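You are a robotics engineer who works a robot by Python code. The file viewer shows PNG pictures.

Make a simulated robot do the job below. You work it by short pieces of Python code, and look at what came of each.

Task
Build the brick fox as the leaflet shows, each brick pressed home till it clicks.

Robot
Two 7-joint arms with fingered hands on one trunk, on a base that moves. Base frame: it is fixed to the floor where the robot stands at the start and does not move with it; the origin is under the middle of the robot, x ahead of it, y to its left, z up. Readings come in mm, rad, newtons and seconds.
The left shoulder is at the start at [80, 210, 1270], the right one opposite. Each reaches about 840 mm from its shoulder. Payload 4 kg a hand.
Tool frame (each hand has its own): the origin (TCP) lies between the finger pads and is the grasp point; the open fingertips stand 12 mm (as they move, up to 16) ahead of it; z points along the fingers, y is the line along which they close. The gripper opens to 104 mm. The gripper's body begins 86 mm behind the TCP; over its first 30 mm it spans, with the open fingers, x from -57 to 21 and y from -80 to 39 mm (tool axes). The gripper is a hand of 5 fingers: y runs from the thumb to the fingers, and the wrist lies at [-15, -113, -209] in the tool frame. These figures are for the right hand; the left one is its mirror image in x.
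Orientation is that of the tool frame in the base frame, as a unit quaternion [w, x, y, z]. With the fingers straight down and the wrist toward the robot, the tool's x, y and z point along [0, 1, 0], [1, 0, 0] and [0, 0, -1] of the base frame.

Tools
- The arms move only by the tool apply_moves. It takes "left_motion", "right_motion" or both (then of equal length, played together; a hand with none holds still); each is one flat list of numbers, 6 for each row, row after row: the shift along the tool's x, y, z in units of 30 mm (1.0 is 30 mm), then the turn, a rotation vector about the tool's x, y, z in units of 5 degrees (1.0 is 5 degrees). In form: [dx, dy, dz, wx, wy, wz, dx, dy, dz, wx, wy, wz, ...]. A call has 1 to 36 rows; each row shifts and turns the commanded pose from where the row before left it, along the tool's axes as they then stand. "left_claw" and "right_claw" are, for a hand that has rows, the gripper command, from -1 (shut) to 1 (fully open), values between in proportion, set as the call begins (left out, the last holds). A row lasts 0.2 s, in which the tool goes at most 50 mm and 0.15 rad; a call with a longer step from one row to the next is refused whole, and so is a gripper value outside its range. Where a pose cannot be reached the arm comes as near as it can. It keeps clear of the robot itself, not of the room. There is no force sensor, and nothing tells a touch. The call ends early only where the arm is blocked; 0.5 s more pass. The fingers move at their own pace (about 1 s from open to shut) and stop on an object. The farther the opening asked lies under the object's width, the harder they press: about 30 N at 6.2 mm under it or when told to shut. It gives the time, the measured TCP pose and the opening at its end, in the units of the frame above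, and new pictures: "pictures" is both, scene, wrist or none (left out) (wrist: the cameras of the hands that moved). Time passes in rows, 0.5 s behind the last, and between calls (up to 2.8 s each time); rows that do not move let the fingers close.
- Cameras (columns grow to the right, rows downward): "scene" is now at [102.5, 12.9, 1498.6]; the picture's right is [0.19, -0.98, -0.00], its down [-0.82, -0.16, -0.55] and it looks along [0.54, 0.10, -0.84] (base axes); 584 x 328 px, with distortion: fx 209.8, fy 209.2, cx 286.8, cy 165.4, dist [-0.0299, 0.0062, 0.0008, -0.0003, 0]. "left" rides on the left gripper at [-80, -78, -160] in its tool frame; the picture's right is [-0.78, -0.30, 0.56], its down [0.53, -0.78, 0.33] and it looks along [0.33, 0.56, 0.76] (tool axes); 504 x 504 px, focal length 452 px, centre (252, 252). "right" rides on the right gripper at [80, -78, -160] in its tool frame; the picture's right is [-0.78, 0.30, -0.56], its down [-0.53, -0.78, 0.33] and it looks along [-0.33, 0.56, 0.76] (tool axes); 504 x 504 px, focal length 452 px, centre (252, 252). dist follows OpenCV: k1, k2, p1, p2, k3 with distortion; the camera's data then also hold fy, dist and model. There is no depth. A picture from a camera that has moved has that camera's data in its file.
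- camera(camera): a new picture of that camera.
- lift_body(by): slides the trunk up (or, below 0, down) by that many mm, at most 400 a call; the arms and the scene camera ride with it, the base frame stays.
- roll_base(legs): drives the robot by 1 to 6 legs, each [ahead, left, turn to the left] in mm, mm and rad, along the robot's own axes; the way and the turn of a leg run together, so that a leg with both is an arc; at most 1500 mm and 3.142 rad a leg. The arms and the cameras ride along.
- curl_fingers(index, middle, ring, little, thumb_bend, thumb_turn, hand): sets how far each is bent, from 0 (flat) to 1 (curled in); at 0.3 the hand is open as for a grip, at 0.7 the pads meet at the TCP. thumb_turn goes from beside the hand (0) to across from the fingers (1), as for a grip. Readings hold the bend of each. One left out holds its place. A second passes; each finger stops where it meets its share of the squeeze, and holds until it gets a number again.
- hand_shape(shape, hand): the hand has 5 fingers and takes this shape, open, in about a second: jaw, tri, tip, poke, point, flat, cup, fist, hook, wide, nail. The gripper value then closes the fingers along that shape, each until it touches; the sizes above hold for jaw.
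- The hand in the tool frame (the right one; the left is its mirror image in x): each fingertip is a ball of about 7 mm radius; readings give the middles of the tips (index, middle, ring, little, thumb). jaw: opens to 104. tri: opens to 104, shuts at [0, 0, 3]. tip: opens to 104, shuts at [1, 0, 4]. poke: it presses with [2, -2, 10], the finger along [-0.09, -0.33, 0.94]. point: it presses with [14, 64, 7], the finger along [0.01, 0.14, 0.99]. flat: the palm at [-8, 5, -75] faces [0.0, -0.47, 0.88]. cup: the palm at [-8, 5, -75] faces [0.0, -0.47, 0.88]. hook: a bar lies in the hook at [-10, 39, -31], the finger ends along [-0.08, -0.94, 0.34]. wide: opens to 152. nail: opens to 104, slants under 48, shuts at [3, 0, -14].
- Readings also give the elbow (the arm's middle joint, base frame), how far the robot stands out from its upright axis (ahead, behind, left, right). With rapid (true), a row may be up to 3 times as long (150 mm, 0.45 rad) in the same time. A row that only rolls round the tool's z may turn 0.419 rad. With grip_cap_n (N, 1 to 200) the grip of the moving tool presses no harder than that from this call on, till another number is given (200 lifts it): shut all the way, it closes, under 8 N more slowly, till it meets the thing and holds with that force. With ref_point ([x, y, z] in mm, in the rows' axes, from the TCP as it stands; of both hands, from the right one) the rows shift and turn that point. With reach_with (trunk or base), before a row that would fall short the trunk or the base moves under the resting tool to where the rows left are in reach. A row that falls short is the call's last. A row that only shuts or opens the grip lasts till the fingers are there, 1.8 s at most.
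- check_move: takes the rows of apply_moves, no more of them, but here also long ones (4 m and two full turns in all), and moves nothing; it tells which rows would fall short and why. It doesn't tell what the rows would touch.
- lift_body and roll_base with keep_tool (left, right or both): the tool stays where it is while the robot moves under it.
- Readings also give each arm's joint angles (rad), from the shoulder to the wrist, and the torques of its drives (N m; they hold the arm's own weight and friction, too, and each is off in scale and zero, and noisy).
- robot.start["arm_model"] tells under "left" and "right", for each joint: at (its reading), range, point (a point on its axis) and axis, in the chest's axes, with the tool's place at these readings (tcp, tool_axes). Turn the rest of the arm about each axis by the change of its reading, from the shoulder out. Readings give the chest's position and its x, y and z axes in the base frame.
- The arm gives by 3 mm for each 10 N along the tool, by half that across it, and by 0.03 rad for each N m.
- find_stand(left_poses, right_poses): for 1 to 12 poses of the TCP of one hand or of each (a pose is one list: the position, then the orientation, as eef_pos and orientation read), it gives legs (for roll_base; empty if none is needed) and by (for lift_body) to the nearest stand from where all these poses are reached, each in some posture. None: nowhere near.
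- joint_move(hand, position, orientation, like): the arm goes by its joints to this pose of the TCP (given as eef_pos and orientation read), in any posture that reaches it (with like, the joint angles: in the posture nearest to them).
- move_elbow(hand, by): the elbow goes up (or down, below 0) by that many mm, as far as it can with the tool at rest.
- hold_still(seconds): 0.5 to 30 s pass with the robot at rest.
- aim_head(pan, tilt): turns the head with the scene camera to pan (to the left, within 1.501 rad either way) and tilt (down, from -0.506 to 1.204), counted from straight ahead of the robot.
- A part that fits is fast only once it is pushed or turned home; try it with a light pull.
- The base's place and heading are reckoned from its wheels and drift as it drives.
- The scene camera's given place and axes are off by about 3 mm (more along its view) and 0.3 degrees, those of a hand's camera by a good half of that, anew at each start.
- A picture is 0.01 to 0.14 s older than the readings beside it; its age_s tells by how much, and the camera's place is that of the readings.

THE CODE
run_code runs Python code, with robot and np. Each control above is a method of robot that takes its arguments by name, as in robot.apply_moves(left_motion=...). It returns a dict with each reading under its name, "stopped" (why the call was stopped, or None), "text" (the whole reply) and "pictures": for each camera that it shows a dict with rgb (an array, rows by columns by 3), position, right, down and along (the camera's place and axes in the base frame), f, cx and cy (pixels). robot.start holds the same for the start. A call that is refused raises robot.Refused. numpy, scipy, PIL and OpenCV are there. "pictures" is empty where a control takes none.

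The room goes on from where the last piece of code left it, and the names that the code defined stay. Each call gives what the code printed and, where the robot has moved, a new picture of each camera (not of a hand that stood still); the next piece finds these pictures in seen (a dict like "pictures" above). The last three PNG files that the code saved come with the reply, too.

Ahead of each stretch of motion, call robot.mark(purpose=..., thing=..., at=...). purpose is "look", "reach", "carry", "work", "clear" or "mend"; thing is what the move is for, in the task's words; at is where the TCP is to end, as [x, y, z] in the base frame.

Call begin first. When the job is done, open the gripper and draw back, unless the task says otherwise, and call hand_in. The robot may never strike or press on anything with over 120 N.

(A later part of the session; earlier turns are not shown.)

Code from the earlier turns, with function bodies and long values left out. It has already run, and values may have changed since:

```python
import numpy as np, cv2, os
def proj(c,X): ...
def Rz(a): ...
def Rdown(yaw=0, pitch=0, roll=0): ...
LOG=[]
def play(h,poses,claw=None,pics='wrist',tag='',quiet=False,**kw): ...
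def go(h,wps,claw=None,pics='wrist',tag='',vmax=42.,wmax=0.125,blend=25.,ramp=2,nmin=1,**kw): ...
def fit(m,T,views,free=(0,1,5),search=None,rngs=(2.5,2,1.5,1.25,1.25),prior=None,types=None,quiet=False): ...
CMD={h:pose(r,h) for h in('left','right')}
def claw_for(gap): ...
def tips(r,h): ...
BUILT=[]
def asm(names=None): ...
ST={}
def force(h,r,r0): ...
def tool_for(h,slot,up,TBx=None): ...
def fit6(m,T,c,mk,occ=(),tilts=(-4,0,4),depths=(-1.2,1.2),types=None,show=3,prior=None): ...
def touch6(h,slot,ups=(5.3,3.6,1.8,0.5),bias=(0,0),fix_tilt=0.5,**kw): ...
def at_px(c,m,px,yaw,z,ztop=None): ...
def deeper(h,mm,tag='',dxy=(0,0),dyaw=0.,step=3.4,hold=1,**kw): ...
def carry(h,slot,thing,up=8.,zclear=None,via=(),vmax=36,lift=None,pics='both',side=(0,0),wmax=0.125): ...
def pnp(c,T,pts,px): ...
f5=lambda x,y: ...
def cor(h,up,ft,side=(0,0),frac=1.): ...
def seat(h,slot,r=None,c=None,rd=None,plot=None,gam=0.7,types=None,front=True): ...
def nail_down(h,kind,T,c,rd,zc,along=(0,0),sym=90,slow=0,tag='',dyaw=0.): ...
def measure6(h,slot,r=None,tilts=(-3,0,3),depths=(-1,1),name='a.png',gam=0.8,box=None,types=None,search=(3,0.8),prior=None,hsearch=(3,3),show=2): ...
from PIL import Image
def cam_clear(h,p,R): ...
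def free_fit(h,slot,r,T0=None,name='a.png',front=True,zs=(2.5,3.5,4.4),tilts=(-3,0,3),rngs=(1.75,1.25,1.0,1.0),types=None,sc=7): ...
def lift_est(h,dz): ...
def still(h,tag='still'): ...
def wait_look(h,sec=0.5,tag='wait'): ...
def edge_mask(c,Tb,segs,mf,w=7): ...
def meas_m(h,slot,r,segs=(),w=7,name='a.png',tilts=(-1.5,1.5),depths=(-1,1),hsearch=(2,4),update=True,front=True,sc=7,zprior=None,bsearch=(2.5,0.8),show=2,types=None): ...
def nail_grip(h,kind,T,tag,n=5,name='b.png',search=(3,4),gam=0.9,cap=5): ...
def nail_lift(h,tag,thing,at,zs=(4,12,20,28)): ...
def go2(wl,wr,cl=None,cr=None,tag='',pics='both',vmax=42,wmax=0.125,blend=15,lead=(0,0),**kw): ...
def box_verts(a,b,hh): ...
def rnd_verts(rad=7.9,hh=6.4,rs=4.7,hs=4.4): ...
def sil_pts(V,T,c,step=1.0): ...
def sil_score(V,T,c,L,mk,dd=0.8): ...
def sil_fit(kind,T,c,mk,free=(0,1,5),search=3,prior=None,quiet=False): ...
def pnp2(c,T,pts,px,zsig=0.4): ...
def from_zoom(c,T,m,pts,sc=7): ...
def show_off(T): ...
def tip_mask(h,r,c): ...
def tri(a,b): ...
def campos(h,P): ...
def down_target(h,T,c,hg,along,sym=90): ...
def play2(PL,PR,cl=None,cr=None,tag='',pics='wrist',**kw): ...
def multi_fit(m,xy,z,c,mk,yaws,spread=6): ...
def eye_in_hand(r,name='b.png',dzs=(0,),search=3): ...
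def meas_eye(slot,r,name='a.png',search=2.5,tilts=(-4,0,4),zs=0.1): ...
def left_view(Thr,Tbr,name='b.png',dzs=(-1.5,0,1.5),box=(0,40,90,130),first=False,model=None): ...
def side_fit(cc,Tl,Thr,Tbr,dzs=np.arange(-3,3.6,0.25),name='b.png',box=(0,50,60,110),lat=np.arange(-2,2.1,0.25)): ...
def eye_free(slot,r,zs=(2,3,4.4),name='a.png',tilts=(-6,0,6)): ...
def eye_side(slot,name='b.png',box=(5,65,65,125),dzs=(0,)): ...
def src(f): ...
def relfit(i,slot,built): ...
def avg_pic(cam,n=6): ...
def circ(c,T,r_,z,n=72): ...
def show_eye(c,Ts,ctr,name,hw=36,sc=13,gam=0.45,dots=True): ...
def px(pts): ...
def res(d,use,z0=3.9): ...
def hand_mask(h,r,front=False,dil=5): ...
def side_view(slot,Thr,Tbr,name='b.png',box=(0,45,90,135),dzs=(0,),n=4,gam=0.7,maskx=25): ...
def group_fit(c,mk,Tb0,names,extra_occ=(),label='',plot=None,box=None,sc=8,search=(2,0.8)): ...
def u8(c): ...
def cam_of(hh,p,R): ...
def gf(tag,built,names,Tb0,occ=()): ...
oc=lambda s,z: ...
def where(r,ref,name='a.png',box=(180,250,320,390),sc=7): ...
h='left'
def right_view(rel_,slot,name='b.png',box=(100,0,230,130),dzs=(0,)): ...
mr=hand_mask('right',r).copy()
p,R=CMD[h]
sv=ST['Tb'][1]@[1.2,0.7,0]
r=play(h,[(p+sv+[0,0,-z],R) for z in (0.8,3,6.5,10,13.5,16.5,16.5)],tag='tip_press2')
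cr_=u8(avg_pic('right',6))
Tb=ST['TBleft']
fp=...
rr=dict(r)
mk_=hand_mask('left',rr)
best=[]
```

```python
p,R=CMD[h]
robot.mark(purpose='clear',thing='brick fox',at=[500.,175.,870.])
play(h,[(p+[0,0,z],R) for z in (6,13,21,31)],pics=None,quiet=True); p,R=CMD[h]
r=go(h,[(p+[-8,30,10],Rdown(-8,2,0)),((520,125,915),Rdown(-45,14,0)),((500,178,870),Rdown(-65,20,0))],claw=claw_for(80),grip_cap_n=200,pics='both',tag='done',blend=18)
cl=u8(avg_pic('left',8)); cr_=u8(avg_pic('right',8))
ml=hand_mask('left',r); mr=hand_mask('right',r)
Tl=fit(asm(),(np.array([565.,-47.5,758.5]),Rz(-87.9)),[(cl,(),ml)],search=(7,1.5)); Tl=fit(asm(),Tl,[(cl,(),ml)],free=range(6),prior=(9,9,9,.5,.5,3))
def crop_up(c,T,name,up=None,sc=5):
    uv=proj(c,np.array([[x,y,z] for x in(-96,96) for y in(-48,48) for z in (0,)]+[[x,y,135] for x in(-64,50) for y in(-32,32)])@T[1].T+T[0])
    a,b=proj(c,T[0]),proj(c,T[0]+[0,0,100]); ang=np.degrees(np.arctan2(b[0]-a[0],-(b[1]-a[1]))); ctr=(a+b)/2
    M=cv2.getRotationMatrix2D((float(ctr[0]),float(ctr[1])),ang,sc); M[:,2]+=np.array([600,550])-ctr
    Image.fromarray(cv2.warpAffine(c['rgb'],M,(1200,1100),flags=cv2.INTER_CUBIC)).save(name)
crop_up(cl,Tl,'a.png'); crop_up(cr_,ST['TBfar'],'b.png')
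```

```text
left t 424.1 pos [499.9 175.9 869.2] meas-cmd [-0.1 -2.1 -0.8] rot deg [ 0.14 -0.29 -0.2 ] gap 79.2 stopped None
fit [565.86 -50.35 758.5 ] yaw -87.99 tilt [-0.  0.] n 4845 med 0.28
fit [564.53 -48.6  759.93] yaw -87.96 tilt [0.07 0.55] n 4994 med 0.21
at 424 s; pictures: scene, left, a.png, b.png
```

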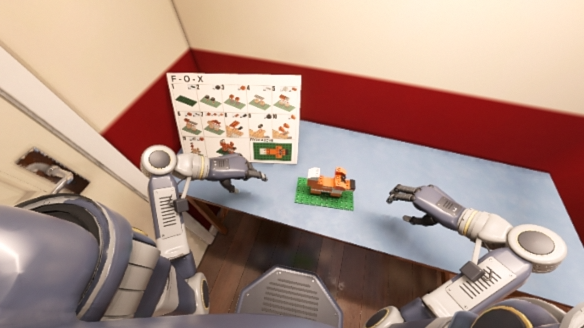

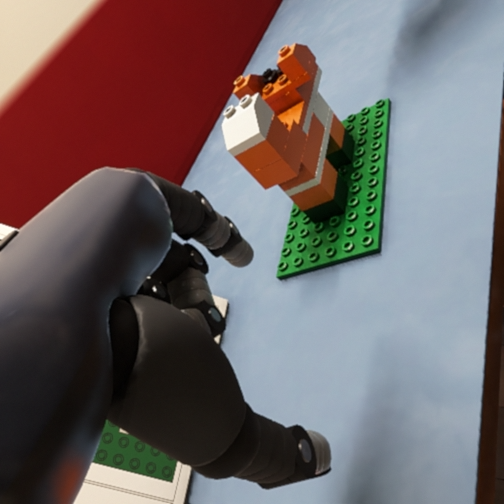

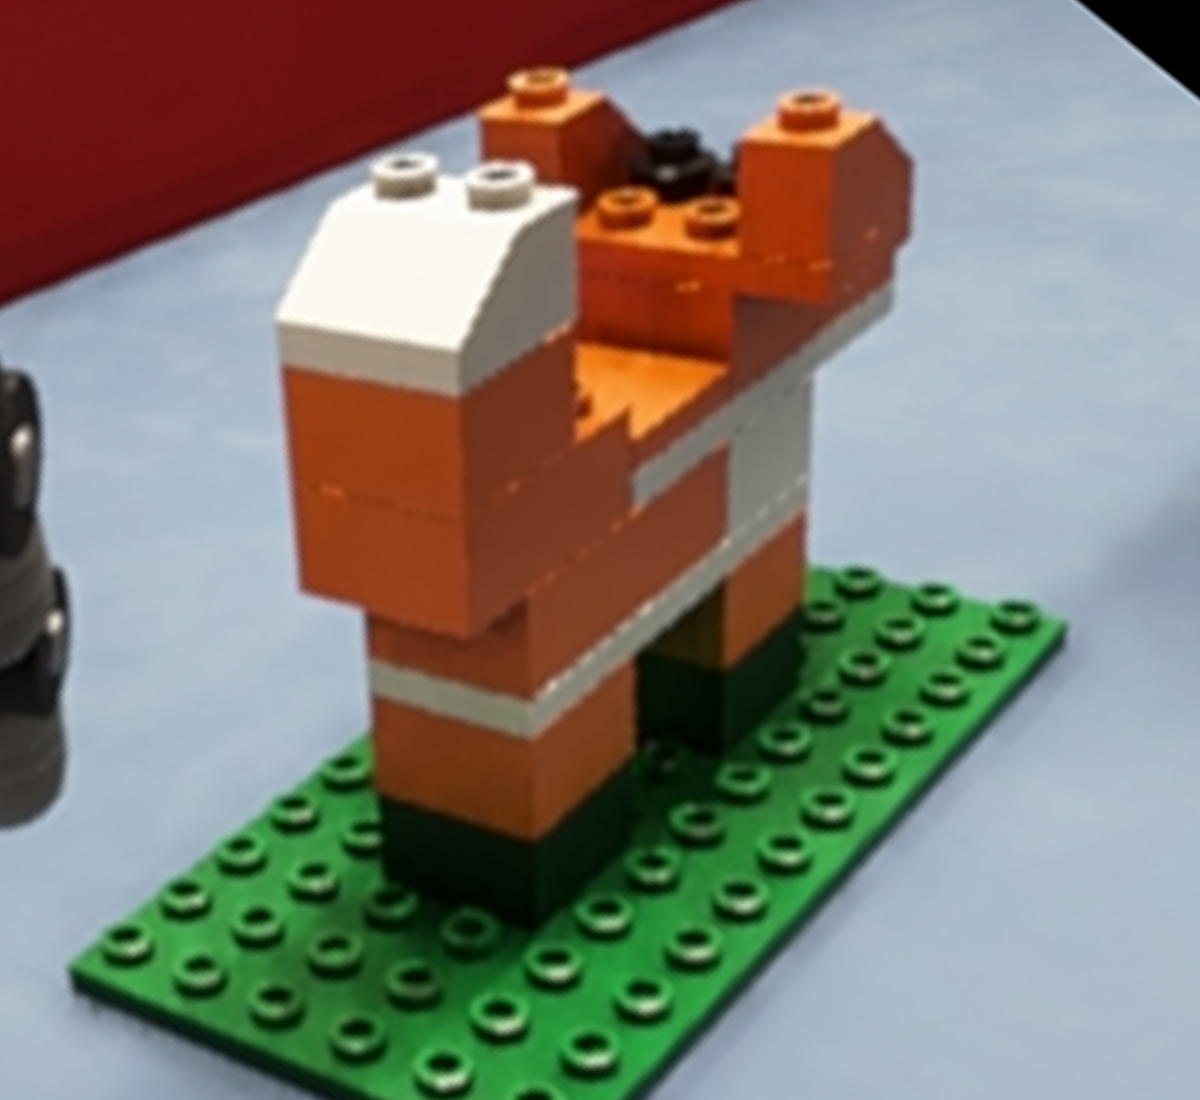

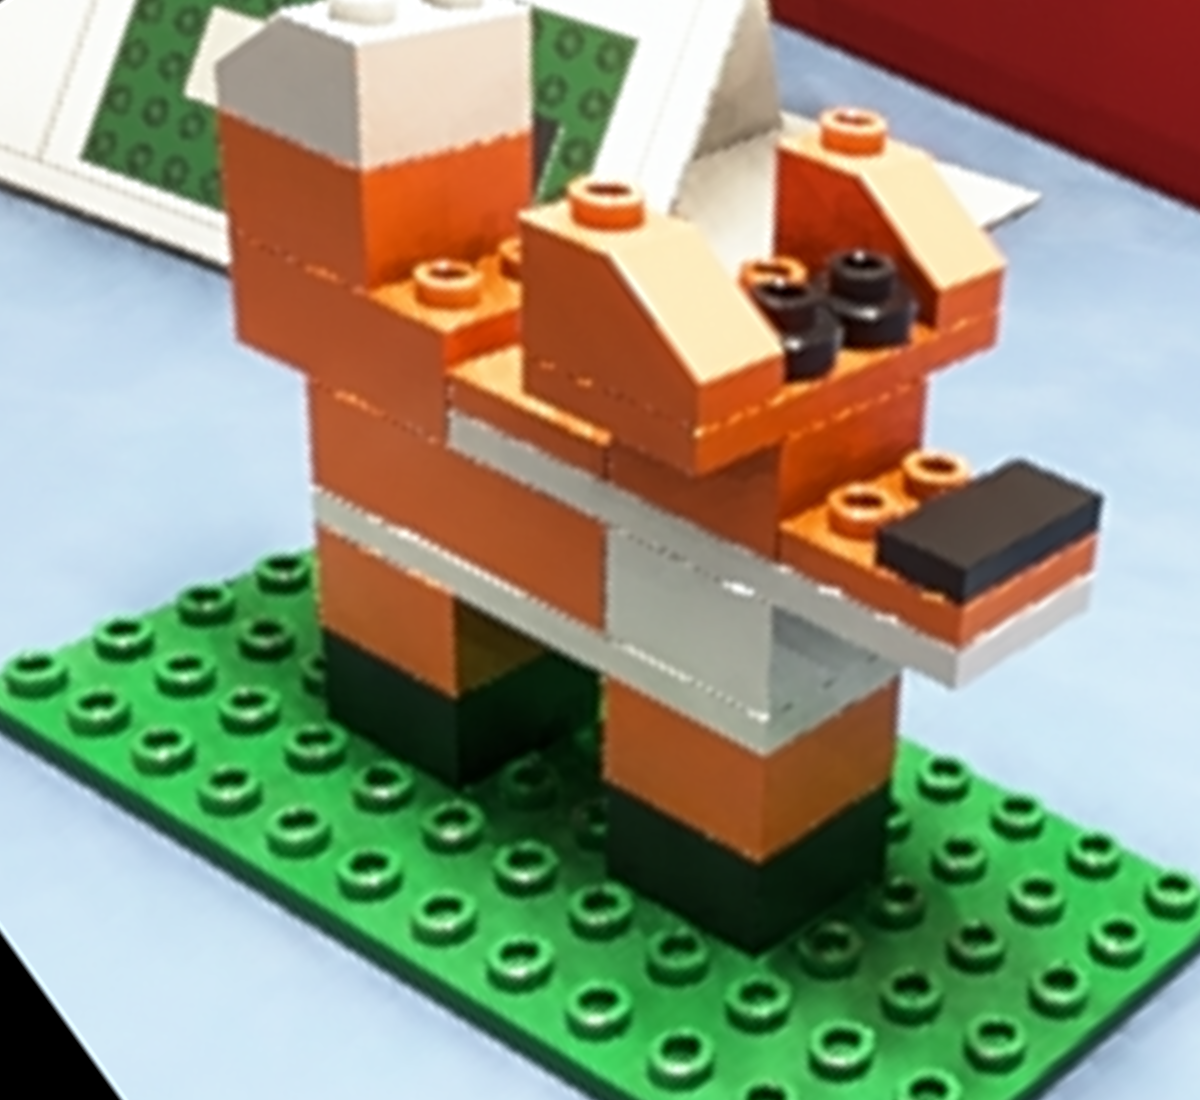

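```python
def last(tag,cam): return [l['c'] for l in LOG if l['tag']==tag and l['cam']==cam][-1]
def rotcrop(img,ctr,ang,sc,sz=(600,500)):
    M=cv2.getRotationMatrix2D((float(ctr[0]),float(ctr[1])),ang,sc); M[:,2]+=np.array(sz)/2-np.array(ctr); return cv2.warpAffine(img,M,sz,flags=cv2.INTER_CUBIC)
a=rotcrop(last('eyeN_t4','right')['rgb'],(422,68),85,5)
b=rotcrop(last('s2_hover','right')['rgb'],(430,100),95,4.5)
c1=rotcrop(last('s1_hover','right')['rgb'],(325,60),88,3.6)
d=rotcrop(last('earN_open','right')['rgb'],(140,300),25,2.2)
Image.fromarray(np.vstack([np.hstack([a,b]),np.hstack([c1,d])])).save('a.png')
cs=u8(avg_pic('scene',4)); Image.fromarray(cv2.resize(cs['rgb'][50:290,130:584],None,fx=3,fy=3,interpolation=cv2.INTER_CUBIC)).save('b.png')
print(BUILT,len(BUILT), r['left_finger_gap'], r['right_finger_gap'])
```

```text
['blkF', 'blkR', 'legF', 'legR', 'belly', 'chest', 'body', 'rump', 'back', 'tile', 'head', 'snout', 'nose', 'brow', 'eyeF', 'eyeN', 'earF', 'earN', 'tail', 'tip'] 20 79.2 46.6
at 424 s; pictures: a.png, b.png
```

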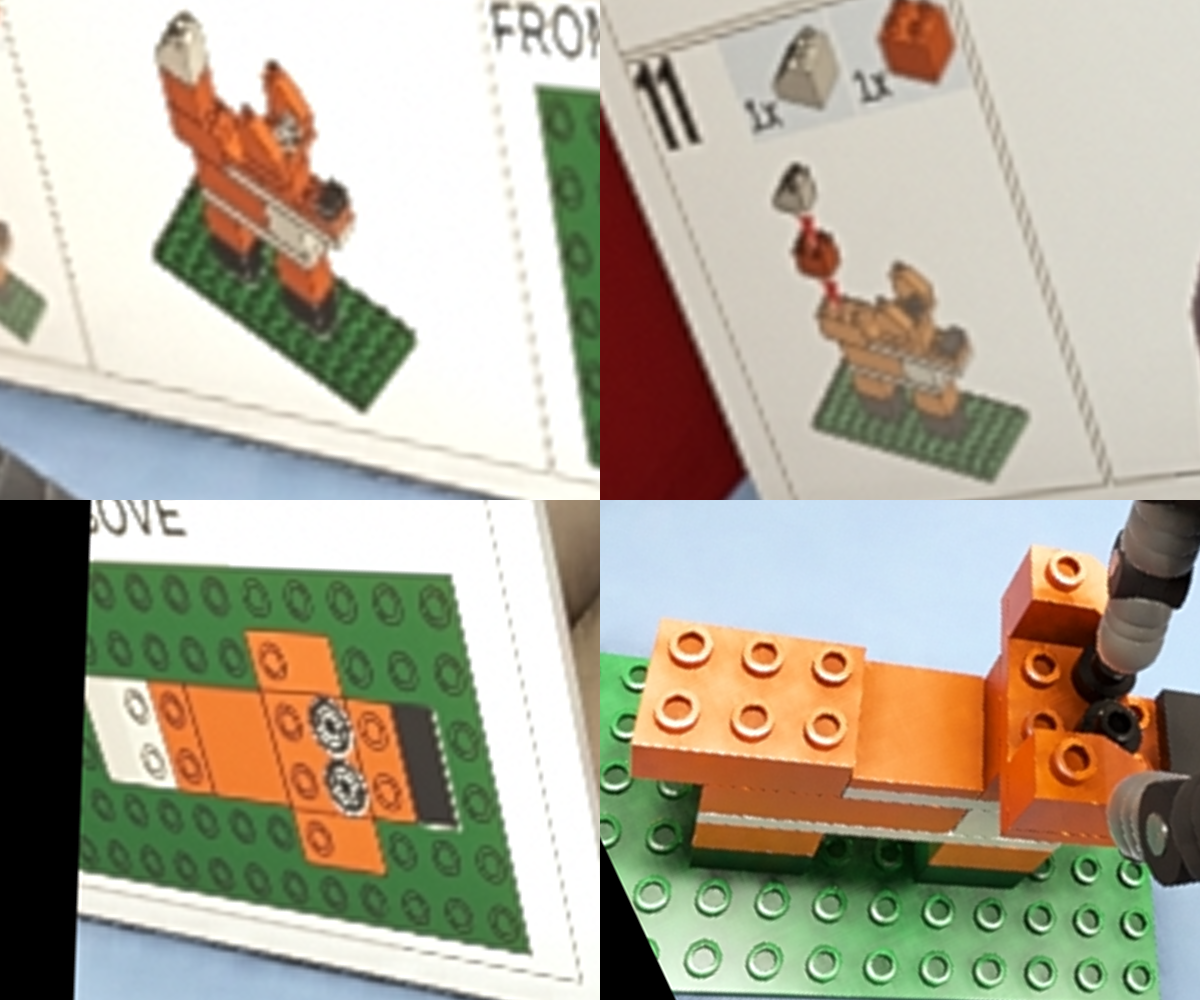

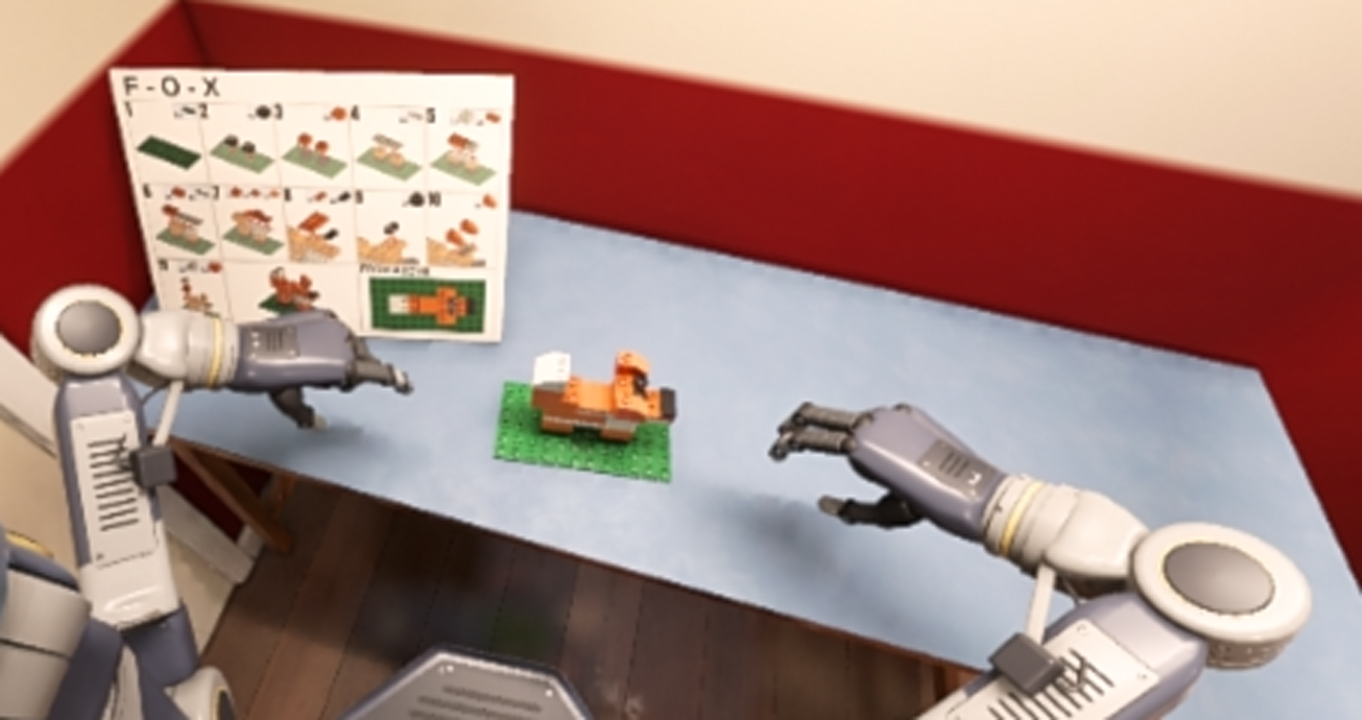

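Request:
hand_in()

```text
Handed in.
```

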